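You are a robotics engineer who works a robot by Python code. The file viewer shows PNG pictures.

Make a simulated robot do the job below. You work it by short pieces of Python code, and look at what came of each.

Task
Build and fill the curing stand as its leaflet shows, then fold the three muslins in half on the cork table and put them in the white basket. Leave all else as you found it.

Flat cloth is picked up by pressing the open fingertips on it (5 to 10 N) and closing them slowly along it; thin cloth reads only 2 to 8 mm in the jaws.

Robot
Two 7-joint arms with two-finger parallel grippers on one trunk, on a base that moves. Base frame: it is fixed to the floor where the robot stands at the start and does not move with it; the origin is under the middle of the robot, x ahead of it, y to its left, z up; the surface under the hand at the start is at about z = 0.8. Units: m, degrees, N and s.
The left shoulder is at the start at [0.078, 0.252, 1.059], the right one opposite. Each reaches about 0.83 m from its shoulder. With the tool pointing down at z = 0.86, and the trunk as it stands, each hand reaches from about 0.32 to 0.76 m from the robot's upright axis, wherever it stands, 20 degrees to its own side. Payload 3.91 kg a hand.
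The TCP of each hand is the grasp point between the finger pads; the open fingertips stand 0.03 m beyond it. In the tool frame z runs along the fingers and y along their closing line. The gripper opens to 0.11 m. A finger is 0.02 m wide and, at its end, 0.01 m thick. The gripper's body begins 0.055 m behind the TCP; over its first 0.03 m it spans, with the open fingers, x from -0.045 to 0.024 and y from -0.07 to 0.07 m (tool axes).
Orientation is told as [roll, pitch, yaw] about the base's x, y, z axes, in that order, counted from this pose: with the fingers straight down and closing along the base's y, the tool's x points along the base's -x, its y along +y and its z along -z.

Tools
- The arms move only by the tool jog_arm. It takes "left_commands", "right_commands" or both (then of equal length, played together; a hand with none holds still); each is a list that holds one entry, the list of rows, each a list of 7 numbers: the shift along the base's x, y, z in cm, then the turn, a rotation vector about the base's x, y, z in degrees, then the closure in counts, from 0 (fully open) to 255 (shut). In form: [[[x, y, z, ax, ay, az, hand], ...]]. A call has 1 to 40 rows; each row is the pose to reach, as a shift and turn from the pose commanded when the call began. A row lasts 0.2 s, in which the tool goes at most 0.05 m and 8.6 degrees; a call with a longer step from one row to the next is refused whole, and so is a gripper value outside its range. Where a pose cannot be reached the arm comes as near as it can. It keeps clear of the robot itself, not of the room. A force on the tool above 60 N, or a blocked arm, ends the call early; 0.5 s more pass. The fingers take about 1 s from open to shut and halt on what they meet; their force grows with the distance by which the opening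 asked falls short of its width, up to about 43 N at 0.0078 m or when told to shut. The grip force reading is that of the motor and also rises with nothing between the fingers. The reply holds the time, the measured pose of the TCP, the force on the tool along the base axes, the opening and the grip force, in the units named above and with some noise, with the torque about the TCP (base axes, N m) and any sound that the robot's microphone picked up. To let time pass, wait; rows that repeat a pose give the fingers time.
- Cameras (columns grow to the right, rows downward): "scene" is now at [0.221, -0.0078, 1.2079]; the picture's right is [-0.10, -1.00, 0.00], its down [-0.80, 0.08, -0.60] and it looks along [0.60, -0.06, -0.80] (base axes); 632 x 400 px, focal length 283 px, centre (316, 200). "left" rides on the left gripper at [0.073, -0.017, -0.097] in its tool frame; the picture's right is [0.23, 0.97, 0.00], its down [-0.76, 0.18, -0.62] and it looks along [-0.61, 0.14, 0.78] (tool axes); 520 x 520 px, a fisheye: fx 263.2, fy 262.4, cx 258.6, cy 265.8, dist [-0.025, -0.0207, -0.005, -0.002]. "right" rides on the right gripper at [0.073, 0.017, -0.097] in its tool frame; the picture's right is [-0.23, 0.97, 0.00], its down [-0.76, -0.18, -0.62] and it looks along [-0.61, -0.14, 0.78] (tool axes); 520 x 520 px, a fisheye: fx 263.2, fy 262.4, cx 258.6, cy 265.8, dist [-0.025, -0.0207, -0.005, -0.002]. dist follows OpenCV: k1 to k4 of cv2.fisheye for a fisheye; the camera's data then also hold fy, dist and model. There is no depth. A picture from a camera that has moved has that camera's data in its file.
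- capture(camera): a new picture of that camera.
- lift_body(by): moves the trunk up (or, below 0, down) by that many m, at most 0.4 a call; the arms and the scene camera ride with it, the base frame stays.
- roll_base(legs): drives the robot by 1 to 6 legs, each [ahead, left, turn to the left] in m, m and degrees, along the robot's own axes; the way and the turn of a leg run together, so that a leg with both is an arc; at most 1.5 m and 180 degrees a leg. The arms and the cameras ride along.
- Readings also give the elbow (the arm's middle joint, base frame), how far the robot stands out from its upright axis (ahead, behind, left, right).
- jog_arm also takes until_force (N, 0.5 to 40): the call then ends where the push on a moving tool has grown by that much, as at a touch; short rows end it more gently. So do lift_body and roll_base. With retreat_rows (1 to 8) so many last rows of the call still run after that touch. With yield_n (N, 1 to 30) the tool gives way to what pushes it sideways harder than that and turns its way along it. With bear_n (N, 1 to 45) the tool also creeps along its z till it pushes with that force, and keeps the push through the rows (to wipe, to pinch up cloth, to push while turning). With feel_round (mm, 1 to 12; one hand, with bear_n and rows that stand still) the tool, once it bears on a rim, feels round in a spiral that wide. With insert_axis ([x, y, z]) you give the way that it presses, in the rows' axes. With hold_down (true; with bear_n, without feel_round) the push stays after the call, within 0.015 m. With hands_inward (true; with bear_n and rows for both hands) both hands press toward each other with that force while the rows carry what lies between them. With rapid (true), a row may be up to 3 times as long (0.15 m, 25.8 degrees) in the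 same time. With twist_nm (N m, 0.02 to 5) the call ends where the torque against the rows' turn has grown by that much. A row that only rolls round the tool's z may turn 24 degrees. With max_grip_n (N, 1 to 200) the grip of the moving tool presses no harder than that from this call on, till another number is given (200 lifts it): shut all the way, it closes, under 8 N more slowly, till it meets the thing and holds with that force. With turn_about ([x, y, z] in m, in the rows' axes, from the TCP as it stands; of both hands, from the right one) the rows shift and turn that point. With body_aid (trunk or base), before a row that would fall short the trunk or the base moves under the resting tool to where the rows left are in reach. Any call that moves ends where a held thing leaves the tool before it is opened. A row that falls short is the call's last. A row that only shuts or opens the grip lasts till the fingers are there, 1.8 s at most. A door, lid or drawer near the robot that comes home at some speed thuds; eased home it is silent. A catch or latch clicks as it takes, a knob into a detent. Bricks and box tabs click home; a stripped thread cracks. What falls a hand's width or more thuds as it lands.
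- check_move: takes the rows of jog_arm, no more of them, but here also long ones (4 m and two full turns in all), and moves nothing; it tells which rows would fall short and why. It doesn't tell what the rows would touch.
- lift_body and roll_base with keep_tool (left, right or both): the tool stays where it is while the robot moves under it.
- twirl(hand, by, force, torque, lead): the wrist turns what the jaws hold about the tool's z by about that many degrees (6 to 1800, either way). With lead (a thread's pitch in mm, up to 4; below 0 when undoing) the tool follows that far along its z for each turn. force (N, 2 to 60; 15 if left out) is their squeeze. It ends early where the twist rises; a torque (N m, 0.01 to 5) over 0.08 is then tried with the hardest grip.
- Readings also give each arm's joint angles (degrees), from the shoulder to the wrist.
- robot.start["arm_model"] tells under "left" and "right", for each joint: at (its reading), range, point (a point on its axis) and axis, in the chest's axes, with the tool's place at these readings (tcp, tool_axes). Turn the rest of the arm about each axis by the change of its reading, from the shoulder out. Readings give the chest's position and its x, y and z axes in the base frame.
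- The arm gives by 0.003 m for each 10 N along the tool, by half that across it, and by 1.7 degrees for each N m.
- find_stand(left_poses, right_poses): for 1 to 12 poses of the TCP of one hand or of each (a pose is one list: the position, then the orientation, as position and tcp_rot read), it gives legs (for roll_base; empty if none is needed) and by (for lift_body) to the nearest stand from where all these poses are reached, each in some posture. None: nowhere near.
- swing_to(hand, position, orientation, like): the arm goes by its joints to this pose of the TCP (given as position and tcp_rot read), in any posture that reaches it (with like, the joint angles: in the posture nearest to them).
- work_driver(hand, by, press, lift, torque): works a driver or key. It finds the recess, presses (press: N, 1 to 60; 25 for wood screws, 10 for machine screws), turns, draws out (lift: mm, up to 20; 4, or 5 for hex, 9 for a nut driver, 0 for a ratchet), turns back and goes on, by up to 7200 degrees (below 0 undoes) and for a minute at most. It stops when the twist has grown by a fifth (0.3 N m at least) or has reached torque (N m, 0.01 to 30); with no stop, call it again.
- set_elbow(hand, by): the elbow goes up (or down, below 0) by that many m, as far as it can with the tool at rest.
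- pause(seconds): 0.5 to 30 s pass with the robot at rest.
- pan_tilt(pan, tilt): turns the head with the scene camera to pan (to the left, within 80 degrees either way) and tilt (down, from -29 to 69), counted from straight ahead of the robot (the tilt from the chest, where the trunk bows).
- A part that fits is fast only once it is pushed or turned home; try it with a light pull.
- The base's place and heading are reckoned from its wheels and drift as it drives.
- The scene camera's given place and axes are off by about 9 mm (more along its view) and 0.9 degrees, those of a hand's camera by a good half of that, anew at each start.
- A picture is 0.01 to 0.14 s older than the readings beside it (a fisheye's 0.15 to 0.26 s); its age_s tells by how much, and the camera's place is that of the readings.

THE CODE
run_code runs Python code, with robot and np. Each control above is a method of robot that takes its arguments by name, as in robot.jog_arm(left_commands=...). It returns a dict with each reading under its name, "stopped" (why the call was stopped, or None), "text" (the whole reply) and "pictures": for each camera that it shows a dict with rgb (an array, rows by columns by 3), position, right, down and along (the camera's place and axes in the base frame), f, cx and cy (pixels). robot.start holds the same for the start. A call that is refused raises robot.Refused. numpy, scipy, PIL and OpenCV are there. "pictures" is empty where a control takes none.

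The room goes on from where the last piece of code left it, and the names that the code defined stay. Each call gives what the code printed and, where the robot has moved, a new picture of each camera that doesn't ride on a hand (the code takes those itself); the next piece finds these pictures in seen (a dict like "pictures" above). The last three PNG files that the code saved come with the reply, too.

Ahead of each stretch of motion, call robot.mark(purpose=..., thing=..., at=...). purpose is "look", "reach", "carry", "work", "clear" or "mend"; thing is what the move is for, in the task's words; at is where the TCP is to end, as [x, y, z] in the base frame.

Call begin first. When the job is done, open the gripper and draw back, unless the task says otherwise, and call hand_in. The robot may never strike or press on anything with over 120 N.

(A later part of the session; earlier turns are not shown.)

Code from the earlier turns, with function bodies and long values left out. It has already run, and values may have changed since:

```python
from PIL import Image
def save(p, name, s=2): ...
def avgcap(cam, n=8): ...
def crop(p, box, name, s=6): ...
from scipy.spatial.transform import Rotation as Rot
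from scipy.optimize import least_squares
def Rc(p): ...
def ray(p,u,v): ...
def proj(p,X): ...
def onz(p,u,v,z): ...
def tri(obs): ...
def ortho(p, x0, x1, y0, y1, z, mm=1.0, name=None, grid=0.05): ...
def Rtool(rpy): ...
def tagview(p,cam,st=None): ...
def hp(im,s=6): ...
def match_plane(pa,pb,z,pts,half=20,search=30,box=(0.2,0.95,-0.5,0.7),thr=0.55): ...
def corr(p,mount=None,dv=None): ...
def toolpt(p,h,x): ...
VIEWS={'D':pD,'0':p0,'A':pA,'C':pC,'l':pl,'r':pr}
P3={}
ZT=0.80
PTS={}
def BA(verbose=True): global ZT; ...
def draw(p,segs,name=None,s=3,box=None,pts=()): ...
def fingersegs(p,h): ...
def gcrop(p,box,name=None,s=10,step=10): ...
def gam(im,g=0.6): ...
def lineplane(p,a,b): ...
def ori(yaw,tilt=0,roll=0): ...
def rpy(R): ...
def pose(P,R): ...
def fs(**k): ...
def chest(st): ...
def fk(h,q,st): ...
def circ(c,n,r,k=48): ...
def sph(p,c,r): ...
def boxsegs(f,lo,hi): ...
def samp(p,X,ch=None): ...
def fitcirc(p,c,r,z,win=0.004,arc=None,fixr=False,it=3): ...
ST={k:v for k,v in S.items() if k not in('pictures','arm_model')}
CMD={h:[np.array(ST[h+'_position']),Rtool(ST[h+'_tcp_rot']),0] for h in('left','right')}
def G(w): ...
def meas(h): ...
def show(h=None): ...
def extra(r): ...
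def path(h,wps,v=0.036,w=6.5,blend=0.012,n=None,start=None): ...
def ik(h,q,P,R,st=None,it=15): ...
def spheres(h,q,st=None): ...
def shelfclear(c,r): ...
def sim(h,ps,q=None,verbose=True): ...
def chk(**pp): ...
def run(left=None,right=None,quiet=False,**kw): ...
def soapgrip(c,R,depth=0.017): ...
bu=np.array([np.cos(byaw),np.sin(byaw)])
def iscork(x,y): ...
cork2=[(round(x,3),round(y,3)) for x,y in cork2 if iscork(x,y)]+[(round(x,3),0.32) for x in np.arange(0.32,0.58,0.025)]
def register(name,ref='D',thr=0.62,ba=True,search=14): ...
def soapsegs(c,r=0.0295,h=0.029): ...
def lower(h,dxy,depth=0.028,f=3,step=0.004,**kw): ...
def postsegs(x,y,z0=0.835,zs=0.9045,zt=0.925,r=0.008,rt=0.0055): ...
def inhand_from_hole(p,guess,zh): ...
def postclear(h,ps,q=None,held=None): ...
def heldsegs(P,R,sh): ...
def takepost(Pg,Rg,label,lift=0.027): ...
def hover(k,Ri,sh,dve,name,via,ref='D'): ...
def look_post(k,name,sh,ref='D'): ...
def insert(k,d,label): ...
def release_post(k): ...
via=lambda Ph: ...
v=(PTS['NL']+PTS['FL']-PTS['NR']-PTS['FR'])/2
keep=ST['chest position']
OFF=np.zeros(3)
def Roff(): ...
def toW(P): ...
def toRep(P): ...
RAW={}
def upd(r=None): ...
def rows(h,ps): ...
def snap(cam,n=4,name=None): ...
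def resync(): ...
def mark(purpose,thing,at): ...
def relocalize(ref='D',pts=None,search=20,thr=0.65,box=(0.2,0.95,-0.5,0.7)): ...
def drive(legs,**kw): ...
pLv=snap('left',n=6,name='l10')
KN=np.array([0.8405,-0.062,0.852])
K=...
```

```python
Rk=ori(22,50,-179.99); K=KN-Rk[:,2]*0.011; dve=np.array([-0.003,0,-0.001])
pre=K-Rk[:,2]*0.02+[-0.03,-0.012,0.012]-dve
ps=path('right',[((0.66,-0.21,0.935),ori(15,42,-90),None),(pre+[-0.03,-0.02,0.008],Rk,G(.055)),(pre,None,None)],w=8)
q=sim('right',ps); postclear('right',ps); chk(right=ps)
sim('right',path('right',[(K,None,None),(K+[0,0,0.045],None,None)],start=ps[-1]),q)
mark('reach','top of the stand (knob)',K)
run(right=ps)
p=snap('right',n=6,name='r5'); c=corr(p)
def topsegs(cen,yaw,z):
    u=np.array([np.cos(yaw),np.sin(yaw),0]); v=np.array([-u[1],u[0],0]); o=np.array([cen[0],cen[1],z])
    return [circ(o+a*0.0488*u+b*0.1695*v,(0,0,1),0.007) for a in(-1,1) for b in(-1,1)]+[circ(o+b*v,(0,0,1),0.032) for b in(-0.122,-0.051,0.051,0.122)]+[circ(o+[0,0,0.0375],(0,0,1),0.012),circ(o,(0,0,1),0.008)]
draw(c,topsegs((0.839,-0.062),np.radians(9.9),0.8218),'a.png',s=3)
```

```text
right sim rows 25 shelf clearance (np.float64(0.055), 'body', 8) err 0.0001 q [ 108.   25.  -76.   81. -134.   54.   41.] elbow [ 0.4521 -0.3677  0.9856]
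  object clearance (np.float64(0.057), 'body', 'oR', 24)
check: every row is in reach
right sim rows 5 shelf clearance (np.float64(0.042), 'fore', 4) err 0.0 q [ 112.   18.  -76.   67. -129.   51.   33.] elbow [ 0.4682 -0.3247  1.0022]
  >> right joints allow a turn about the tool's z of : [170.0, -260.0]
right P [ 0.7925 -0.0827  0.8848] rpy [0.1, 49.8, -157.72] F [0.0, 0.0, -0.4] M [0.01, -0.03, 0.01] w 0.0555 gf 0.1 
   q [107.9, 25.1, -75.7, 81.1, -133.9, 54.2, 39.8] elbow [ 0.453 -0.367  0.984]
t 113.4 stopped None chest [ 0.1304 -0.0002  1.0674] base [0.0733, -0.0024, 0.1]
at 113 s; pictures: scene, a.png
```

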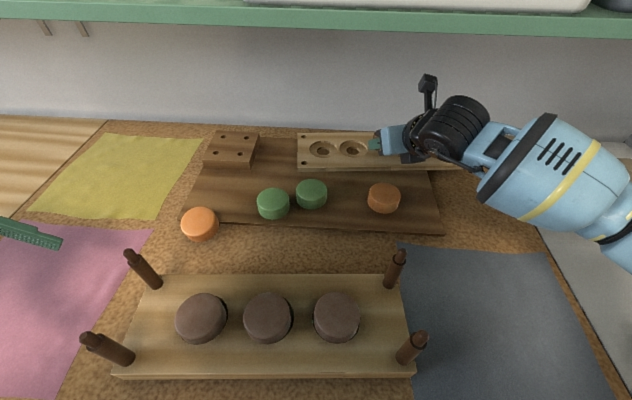

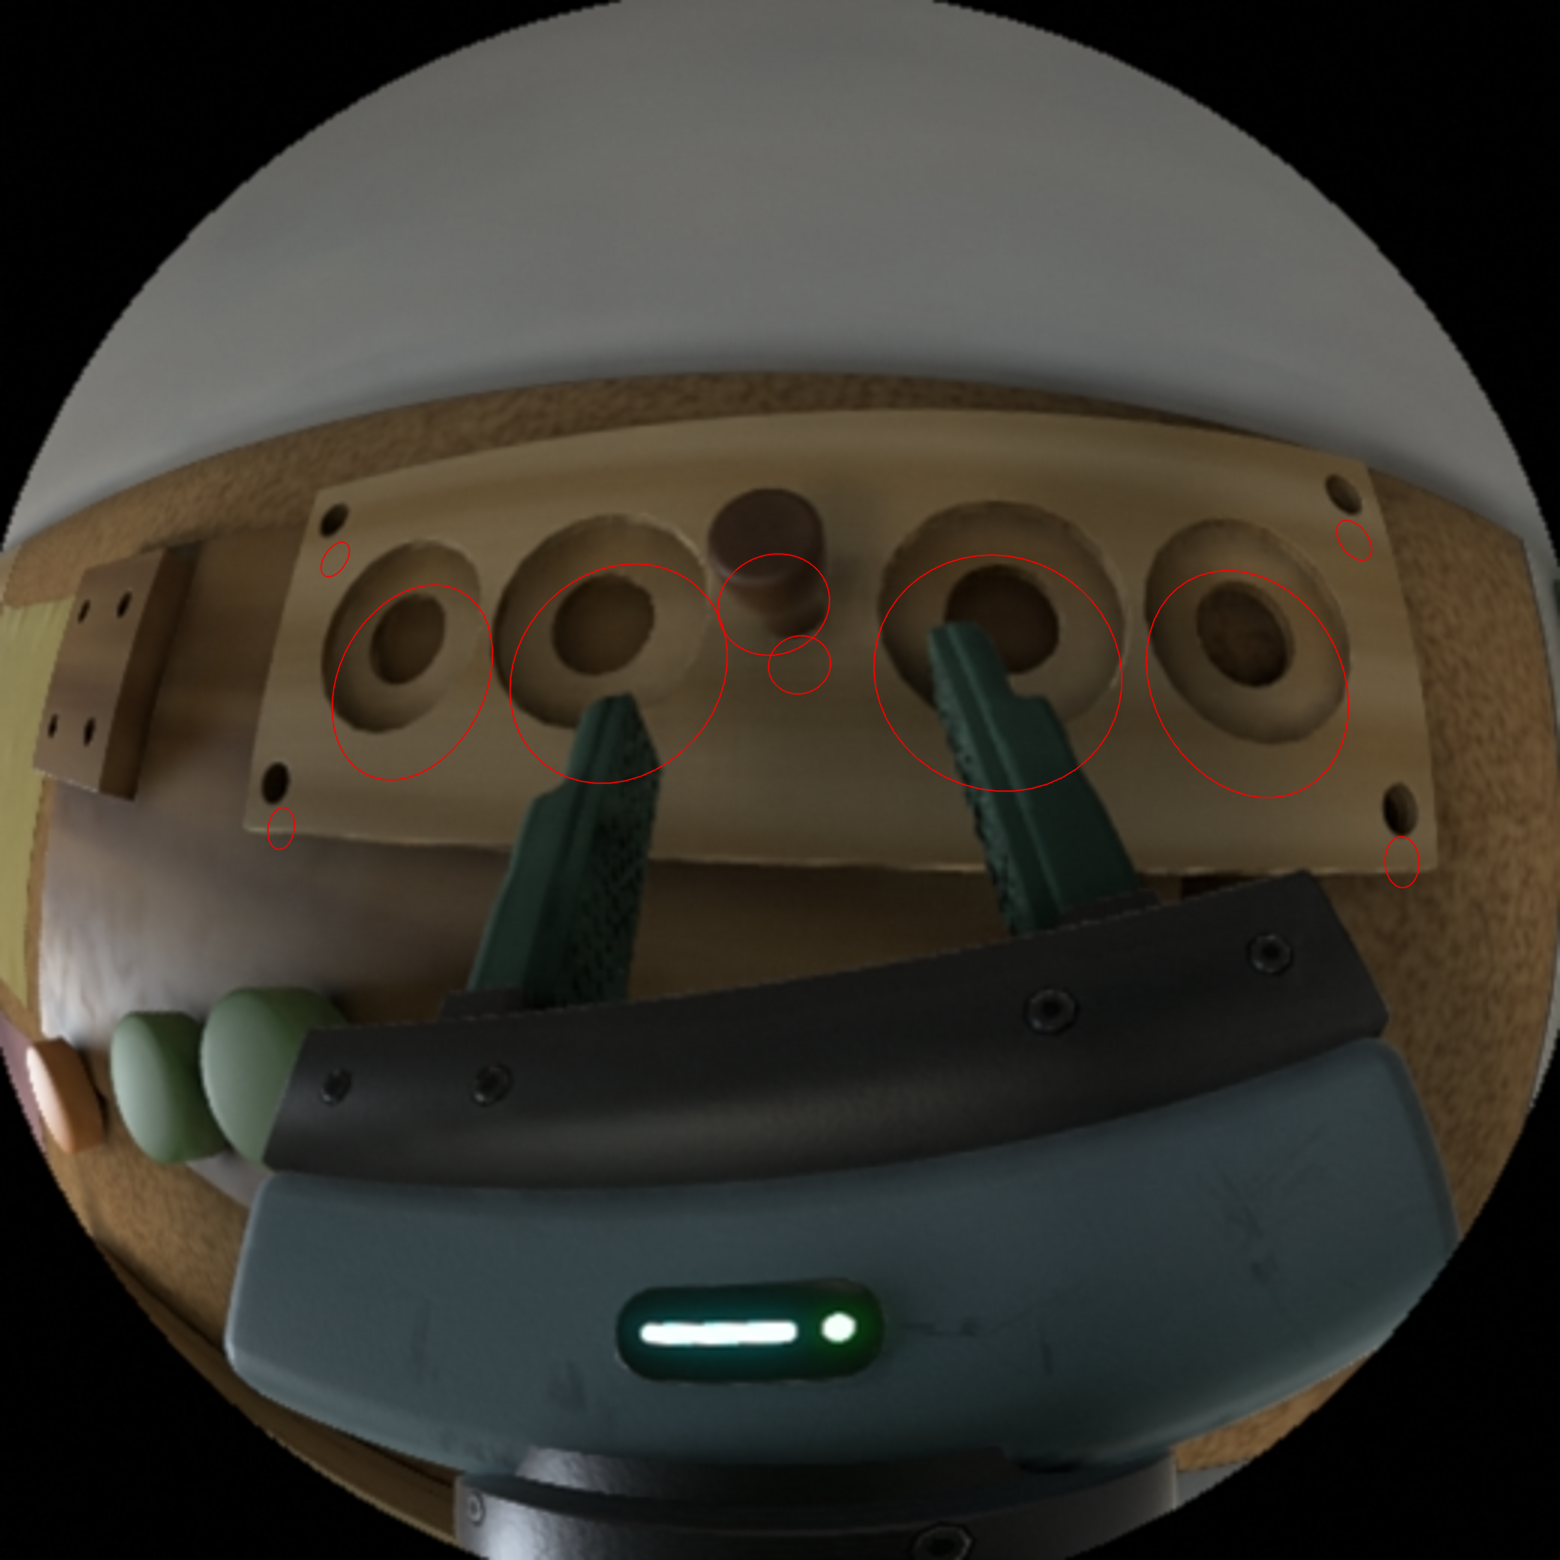

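```python
TH=np.array([[-.04875,.1695,0],[.04875,.1695,0],[-.04875,-.1695,0],[.04875,-.1695,0]])  # NL FL NR FR
def pnp_top(p,uv,x0,dv=np.zeros(6),pts=TH):
    c=corr(p,dv=dv)
    f=lambda x:(proj(c,Rot.from_rotvec(x[3:]).apply(pts)+x[:3])-np.array(uv)).ravel()
    s=least_squares(f,x0); print('top',s.x[:3],'rot deg',np.degrees(s.x[3:]),'res',s.fun.round(2)); return s.x
uv=np.array([(275,783),(334,520),(1400,809),(1344,494)])/3
xt=pnp_top(p,uv,[0.85,-0.06,0.82,0,0,0.17])
c=corr(p,dv=np.zeros(6)); Rt=Rot.from_rotvec(xt[3:])
for b in(-0.122,-0.051,0.051,0.122):
    g=xt[:3]+Rt.apply([0,b,0]); f,res=fitcirc(c,g,0.032,g[2],win=0.004); print(b,Rt.inv().apply(np.array([f[0],f[1],g[2]])-xt[:3]),f[2],res)
g=xt[:3]+Rt.apply([0,0,0.0375]); print('knob',g,fitcirc(c,g,0.012,g[2],win=0.003))
draw(c,topsegs(xt[:2],xt[5],xt[2])+fingersegs(p,'right'),'a.png',s=3,box=(60,130,500,330))
```

```text
top [ 0.8527 -0.0573  0.8259] rot deg [ 0.0917 -0.6269  9.7985] res [ 0.07 -0.05 -0.08  0.02  0.07  0.02 -0.06  0.02]
-0.122 [-0.0002 -0.1247  0.    ] 0.03250461803357411 0.14865868308175686
-0.051 [ 0.0003 -0.0547 -0.    ] 0.0322369206118843 0.31698011272101645
0.051 [-0.      0.0547 -0.    ] 0.03228682651471974 0.31232864009596567
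0.122 [-0.0001  0.1244 -0.    ] 0.03228296491265878 0.261561217986735
knob [ 0.8522 -0.0574  0.8634] (array([ 0.8531, -0.0576,  0.0121]), 0.30213015311412267)
at 113 s; pictures: a.png
```

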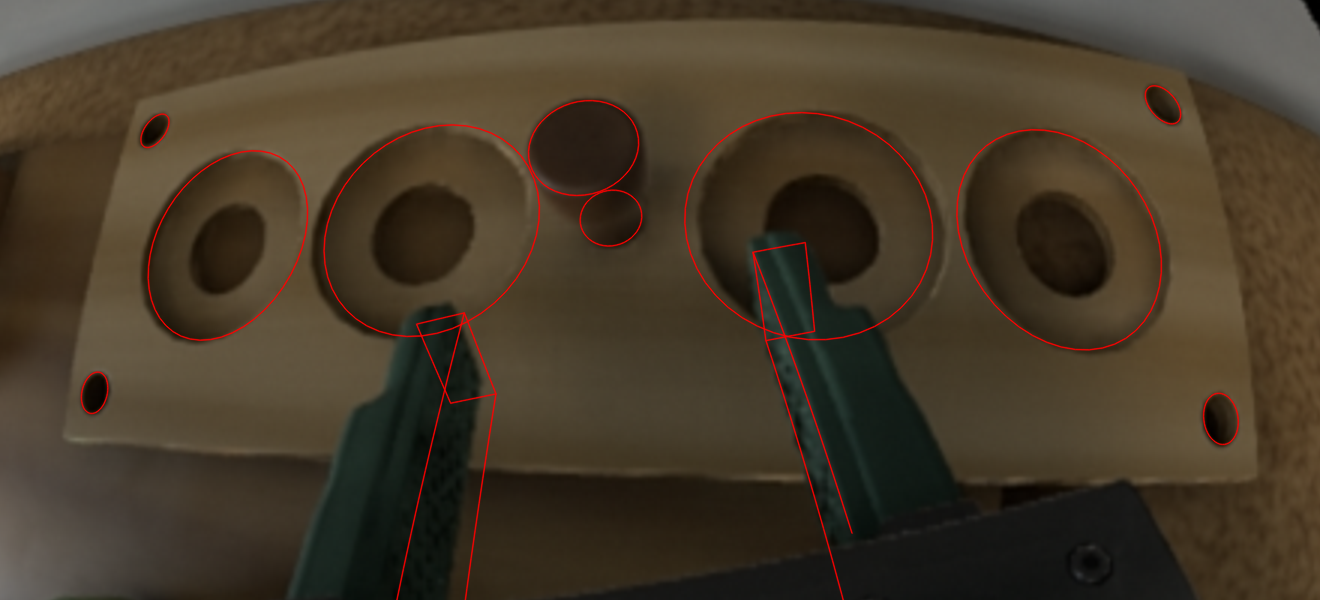

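```python
KR=np.array([0.8512,-0.0579,0.8259+0.0305]); K=KR-Rk[:,2]*0.011
mark('reach','top of the stand (knob)',K)
ps=path('right',[(K,Rk,G(.05))],v=0.02); sim('right',ps+[(K+[0,0,.04],Rk,0)]); ps+=[(K,Rk,255)]
run(right=ps,max_grip_n=200); F0=np.array(ST['right_ft_force'])
p=snap('right'); assert 0.02<ST['right_grip_width']<0.027
save(p,'a.png',2)
mark('carry','top of the stand',K+[-0.02,0,0.04])
run(right=path('right',[(K+[-0.003,0,0.02],None,None,0.012),(K+[-0.02,0.003,0.04],None,None,0.015)]))
p=snap('right',n=6); save(p,'b.png',3)
```

```text
right sim rows 6 shelf clearance (np.float64(0.039), 'fore', 5) err 0.0001 q [ 112.   15.  -75.   63. -128.   50.   30.] elbow [ 0.4716 -0.3121  1.0028]
  >> right joints allow a turn about the tool's z of : [170.0, -230.0]
right P [ 0.8445 -0.0617  0.8632] rpy [0.0, 49.9, -158.02] F [0.5, -1.0, 0.2] M [0.02, -0.02, 0.04] w 0.0252 gf 42.8 
   q [108.3, 14.7, -75.6, 60.6, -130.3, 46.8, 30.7] elbow [ 0.469 -0.308  0.982]
t 115.5 stopped None chest [ 0.1304 -0.0003  1.0674] base [0.0733, -0.0024, 0.1]
  >> right joints allow a turn about the tool's z of : [170.0, -230.0]
right P [ 0.8245 -0.0586  0.9027] rpy [0.0, 49.9, -158.02] F [0.3, 0.4, -3.3] M [-0.03, 0.03, -0.02] w 0.0252 gf 42.9 
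   q [110.6, 17.7, -74.5, 69.4, -130.9, 53.1, 34.6] elbow [ 0.468 -0.326  0.997]
t 117.0 stopped None chest [ 0.1307 -0.0003  1.0674] base [0.0733, -0.0024, 0.1]
at 117 s; pictures: scene, a.png, b.png
```

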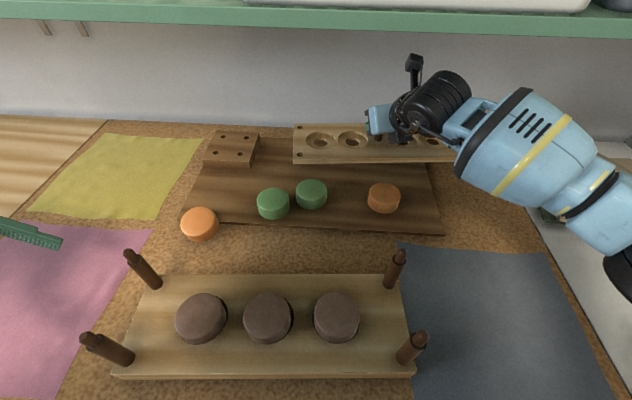

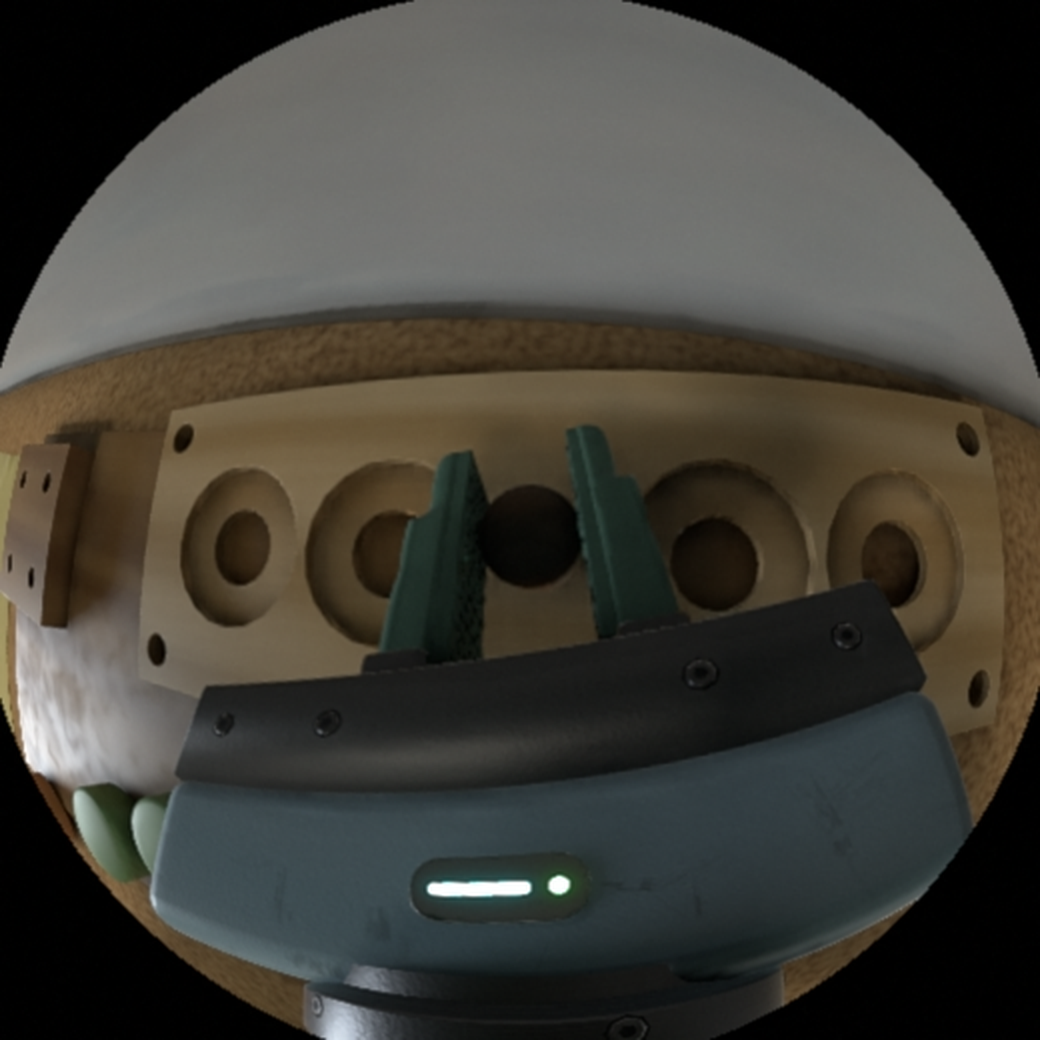

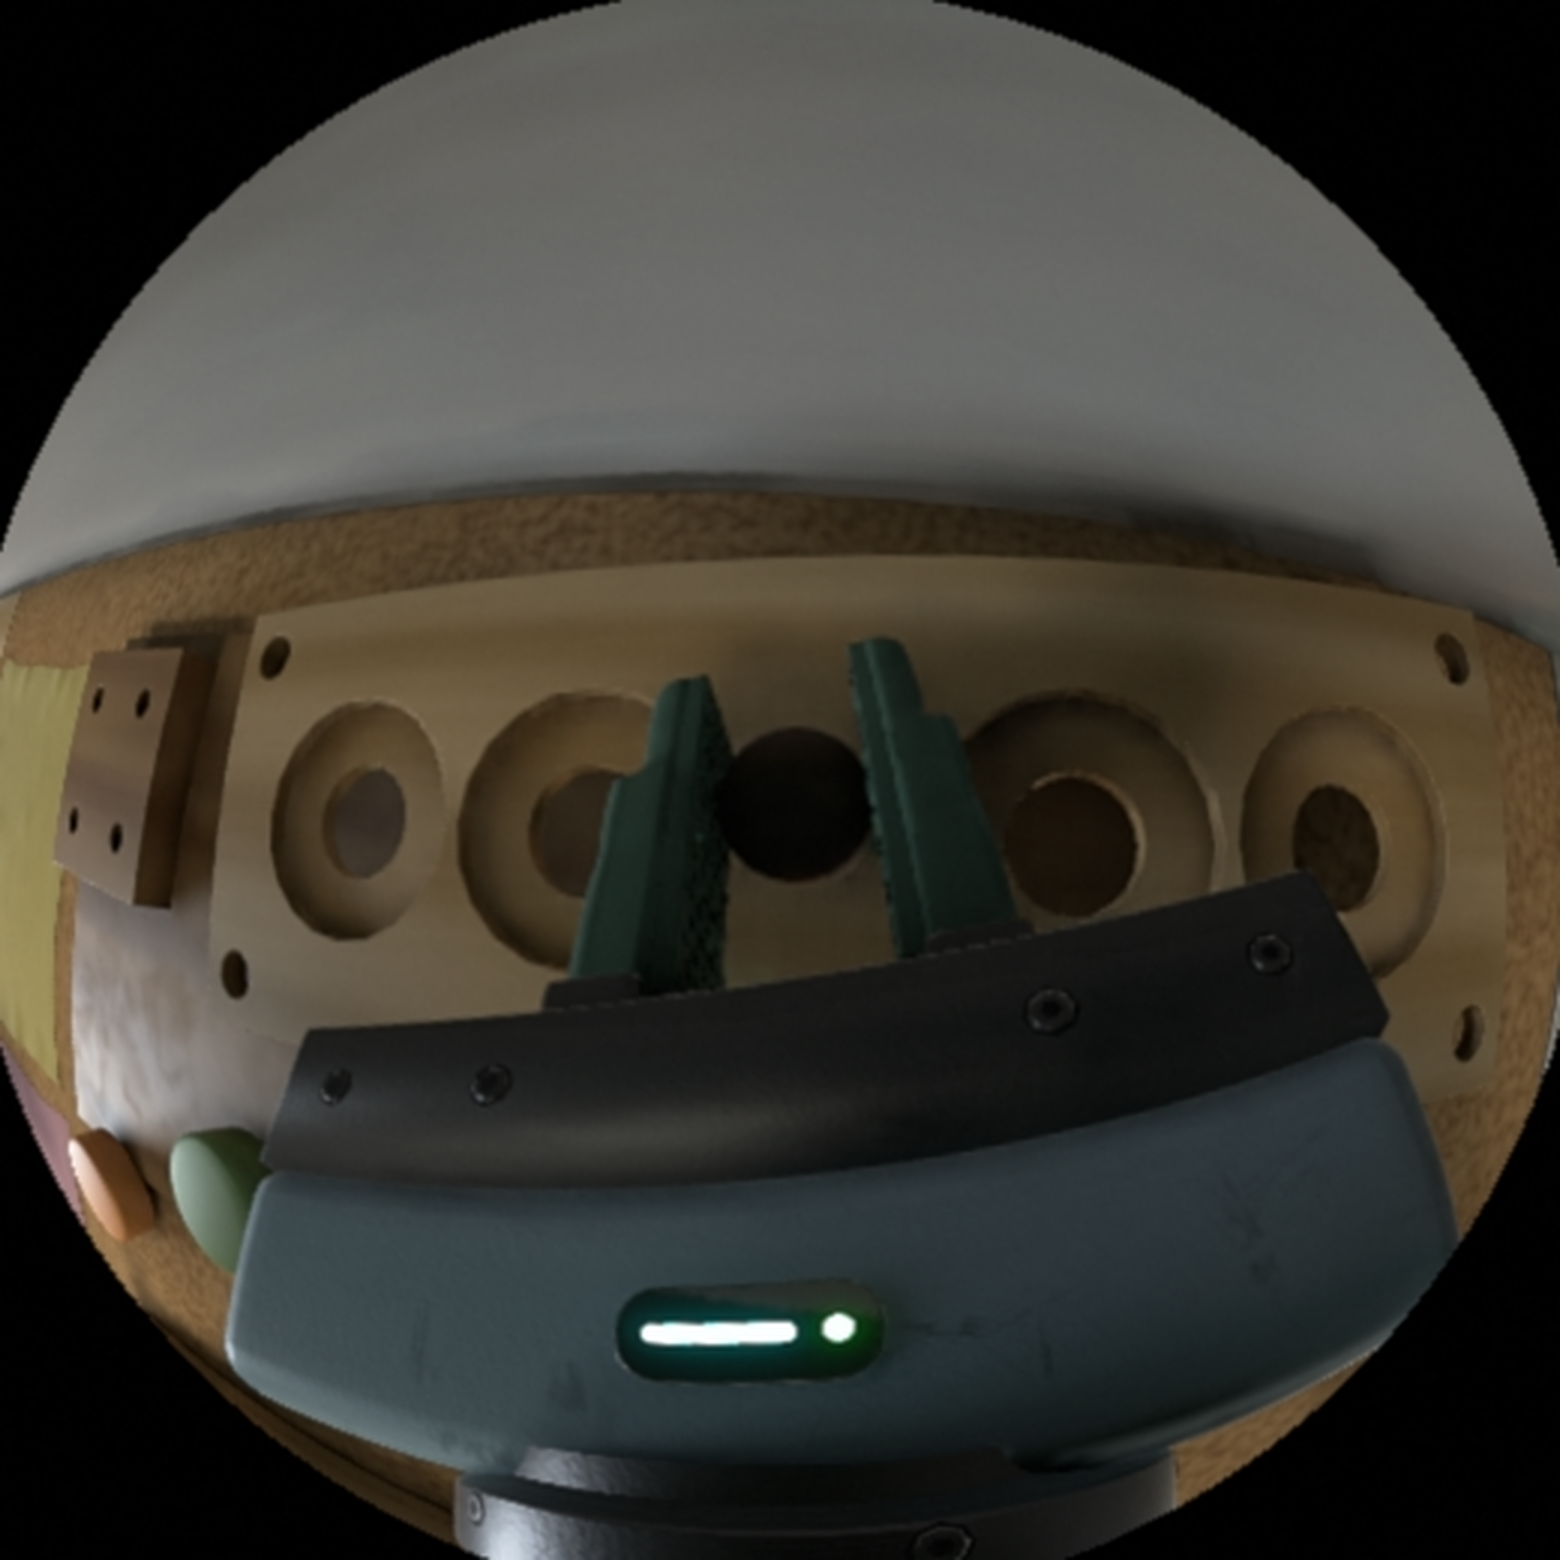

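```python
uvh=np.array([(235,974),(275.5,657.5),(1467.5,1033),(1451.5,659)])/3
P,R=meas('right'); xt=pnp_top(p,uvh,[*(P+[0.008,0.003,-0.037]),0,0,0.17])
top_p=R.T@(xt[:3]-P); top_R=R.T@Rot.from_rotvec(xt[3:]).as_matrix()
Rk2=Rot.from_euler('z',8.5-9.85,degrees=True).as_matrix()@Rk
ps=path('right',[((0.68,0.015,0.91),None,None),((0.615,0.06,0.955),Rk2,None),((0.575,0.08,1.005),None,None)],v=0.03)
sim('right',ps); chk(right=ps)
for P_,R_,g in ps:
    cen=P_+R_@top_p; print((cen[:2]-[0.4215,0.0851])@bu-0.066-0.0565, cen[2]-0.013-0.004)
```

```text
top [ 0.8266 -0.0563  0.8652] rot deg [ 0.2241 -0.4056  9.8219] res [ 0.08 -0.06 -0.09  0.02  0.08 -0.   -0.06  0.05]
right sim rows 13 shelf clearance (np.float64(0.039), 'cam', 7) err 0.0 q [ 117.    7.  -72.  111. -139.   97.   72.] elbow [ 0.4806 -0.2617  1.0314]
check: every row is in reach
0.24637674396609172 0.8494160838589692
0.22527305145678417 0.8504698012377931
0.2021329520207117 0.8516251973805655
0.18021075255495878 0.8527197832000339
0.15707065311888635 0.8538751793428063
0.13428672907898676 0.8559271540820246
0.11408317049040914 0.8644745865228746
0.09593871205793611 0.8782055605330463
0.07802100855580626 0.892537468432415
0.06113433275451551 0.9098447678677226
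0.045517182425472945 0.9305670773928267
0.03375299194510847 0.9466660618796141
0.030966809239871183 0.9504788794486461
at 117 s; pictures: scene
```

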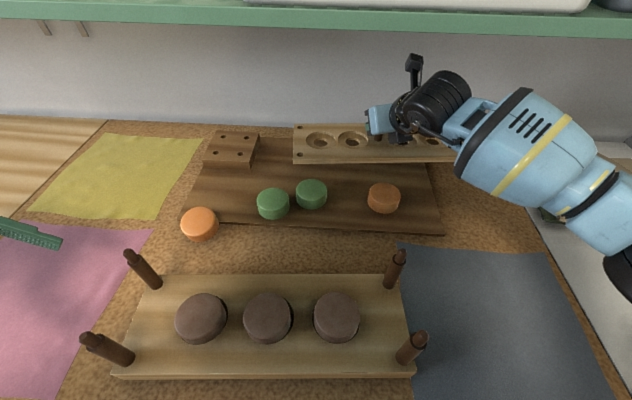

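```python
mark('carry','top of the stand onto the four posts',(0.415,0.082,0.958))
run(right=ps)
pv=snap('left'); save(pv,'a.png',2)
r=drive([[-0.07,0,0]],keep_tool='left')
pv=snap('left'); save(pv,'b.png',2)
```

```text
>> right joints allow a turn about the tool's z of : [120.0, -270.0]
right P [0.5759 0.0805 1.0049] rpy [0.2, 50.0, -159.12] F [0.1, -0.1, -3.6] M [0.03, -0.03, 0.02] w 0.0252 gf 43.7 
   q [117.0, 6.6, -72.6, 111.2, -139.1, 96.2, 72.1] elbow [ 0.48  -0.262  1.034]
t 120.0 stopped None chest [ 0.1304 -0.0003  1.068 ] base [0.0733, -0.0024, 0.1]
left P [0.3825 0.3749 0.9345] rpy [-0.4, -49.9, -80.52] F [2.1, 0.1, 2.2] M [0.19, 0.22, -0.22] w 0.1095 gf 0.1 
   q [112.6, 98.1, -81.1, 115.9, 137.8, -68.7, -72.7] elbow [0.059 0.585 1.065]
right P [0.5033 0.0798 1.0051] rpy [0.2, 50.1, -159.02] F [-0.4, -0.1, -3.4] M [0.02, -0.05, 0.0] w 0.0252 gf 43.1 
   q [117.0, 6.6, -72.7, 111.2, -139.2, 96.1, 72.0] elbow [ 0.409 -0.263  1.034]
t 122.0 stopped None chest [ 0.0577 -0.0009  1.0679] base [-0.0036, 0.0026, -0.1]
at 122 s; pictures: scene, a.png, b.png
```

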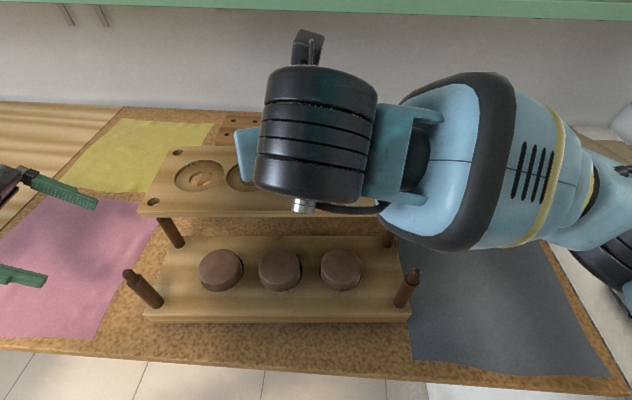

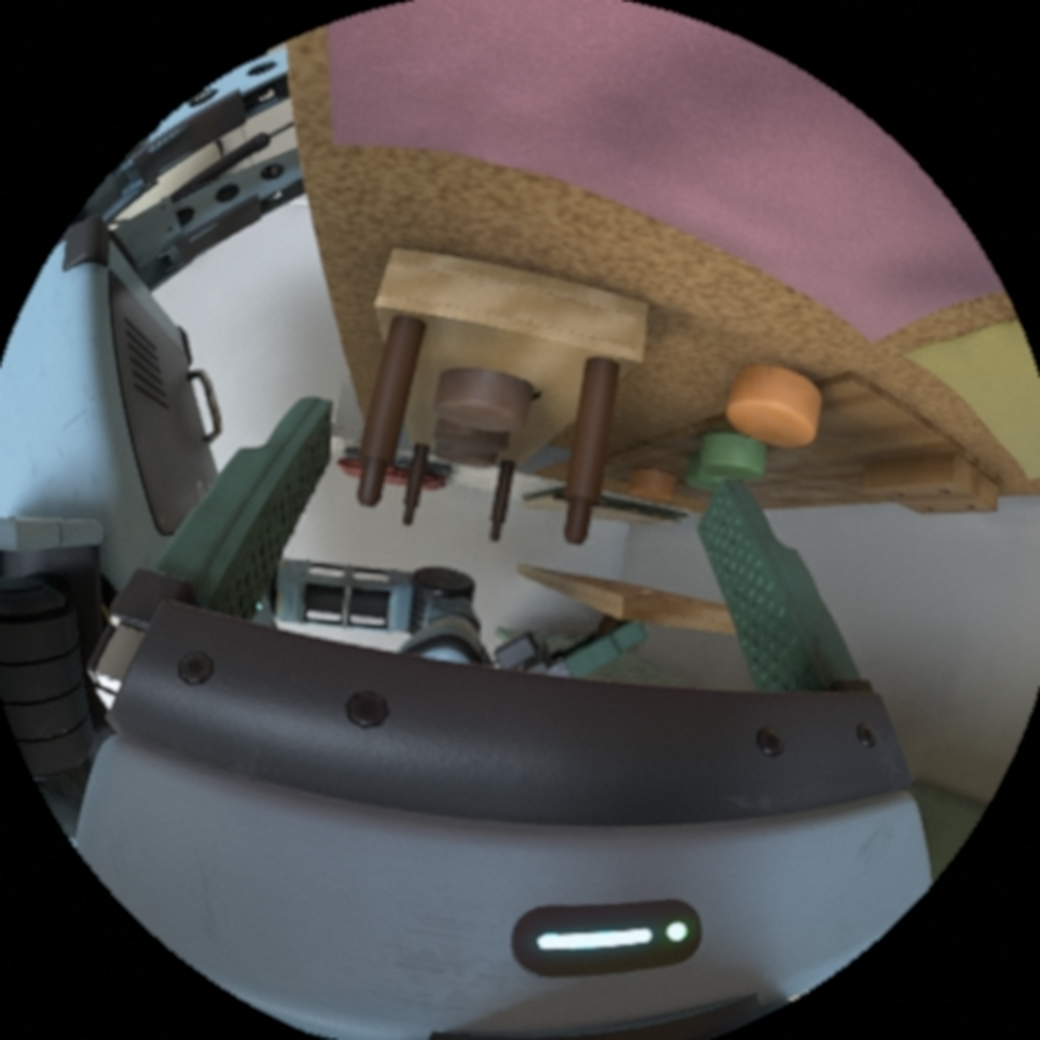

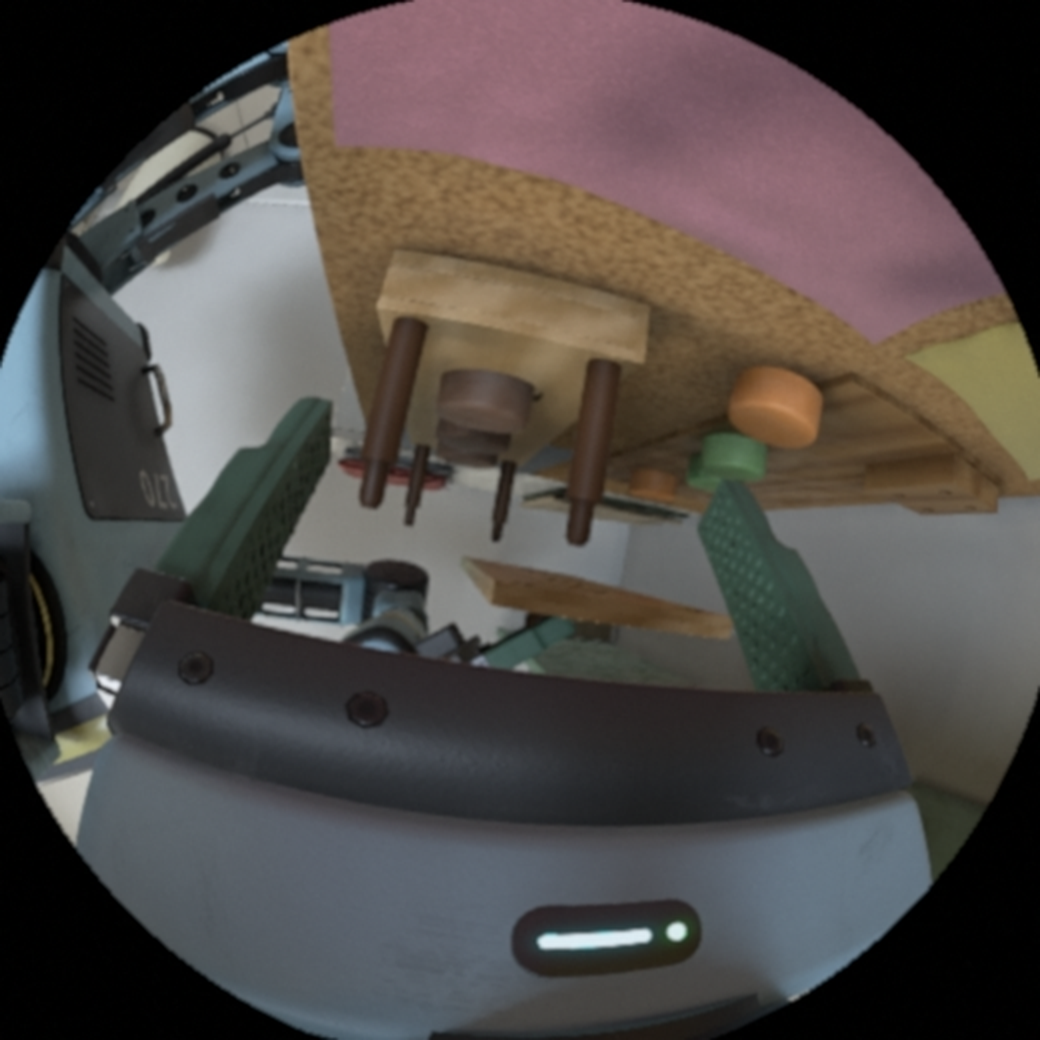

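```python
relocalize(); CMD['right'][1]=Rk2
dve=np.array([-0.005,-0.002,-0.002])
Ph=np.array([0.4215,0.0851,0.929+0.010+0.013])-Rk2@top_p-dve
ps=path('right',[(Ph,Rk2,None)],v=0.02); sim('right',ps); chk(right=ps+[(Ph-[0,0,0.03],Rk2,255)])
run(right=ps)
pL=snap('left',n=8,name='l11'); pR=snap('right',n=8,name='r6'); pS=snap('scene',n=8,name='H')
for n in('l11','r6','H'): register(n,ba=False,search=18)
BA(False)
for n in('l11','r6','H'): print(n,VIEWS[n]['dv'][:3]*1000,np.degrees(VIEWS[n]['dv'][3:]))
Image.fromarray(gam(gcrop(pL,(150,140,350,310),s=8),0.7)).save('a.png'); save(pR,'b.png',3); Image.fromarray(gam(gcrop(pS,(100,170,450,330),s=5),0.7)).save('c.png')
```

```text
reloc n 36 shift mm [1.8674 0.8798] deg 0.015755105340006122 res mm 0.047342212898593417
right sim rows 6 shelf clearance (np.float64(0.151), 'cam', 0) err 0.0001 q [ 116.    2.  -75.  123. -140.  107.   83.] elbow [ 0.4088 -0.2366  1.0262]
check: every row is in reach
  >> right joints allow a turn about the tool's z of : [100.0, -210.0]
right P [0.4246 0.0852 0.9911] rpy [0.3, 50.3, -158.91] F [0.2, -0.2, -2.9] M [0.01, 0.06, 0.04] w 0.0252 gf 43.6 
   q [125.5, 4.3, -81.6, 122.9, -133.4, 100.1, 90.9] elbow [ 0.411 -0.247  1.079]
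t 123.6 stopped None chest [ 0.0604 -0.0001  1.068 ] base [-0.0034, 0.0026, -0.1]
l11 matches 38 median shift mm [ 4.8 -4.3]
r6 matches 10 median shift mm [10.2  9.5]
H matches 13 median shift mm [ 0. -0.]
l11 [-0.5788  1.2019 -1.4275] [ 0.0241  0.4294 -0.0721]
r6 [-5.1696 -2.2337 -3.2079] [-0.2003  0.4027 -0.0639]
H [ 0.0367 -0.009  -0.0187] [-0.0028 -0.0021  0.0069]
at 124 s; pictures: scene, a.png, b.png, c.png
```

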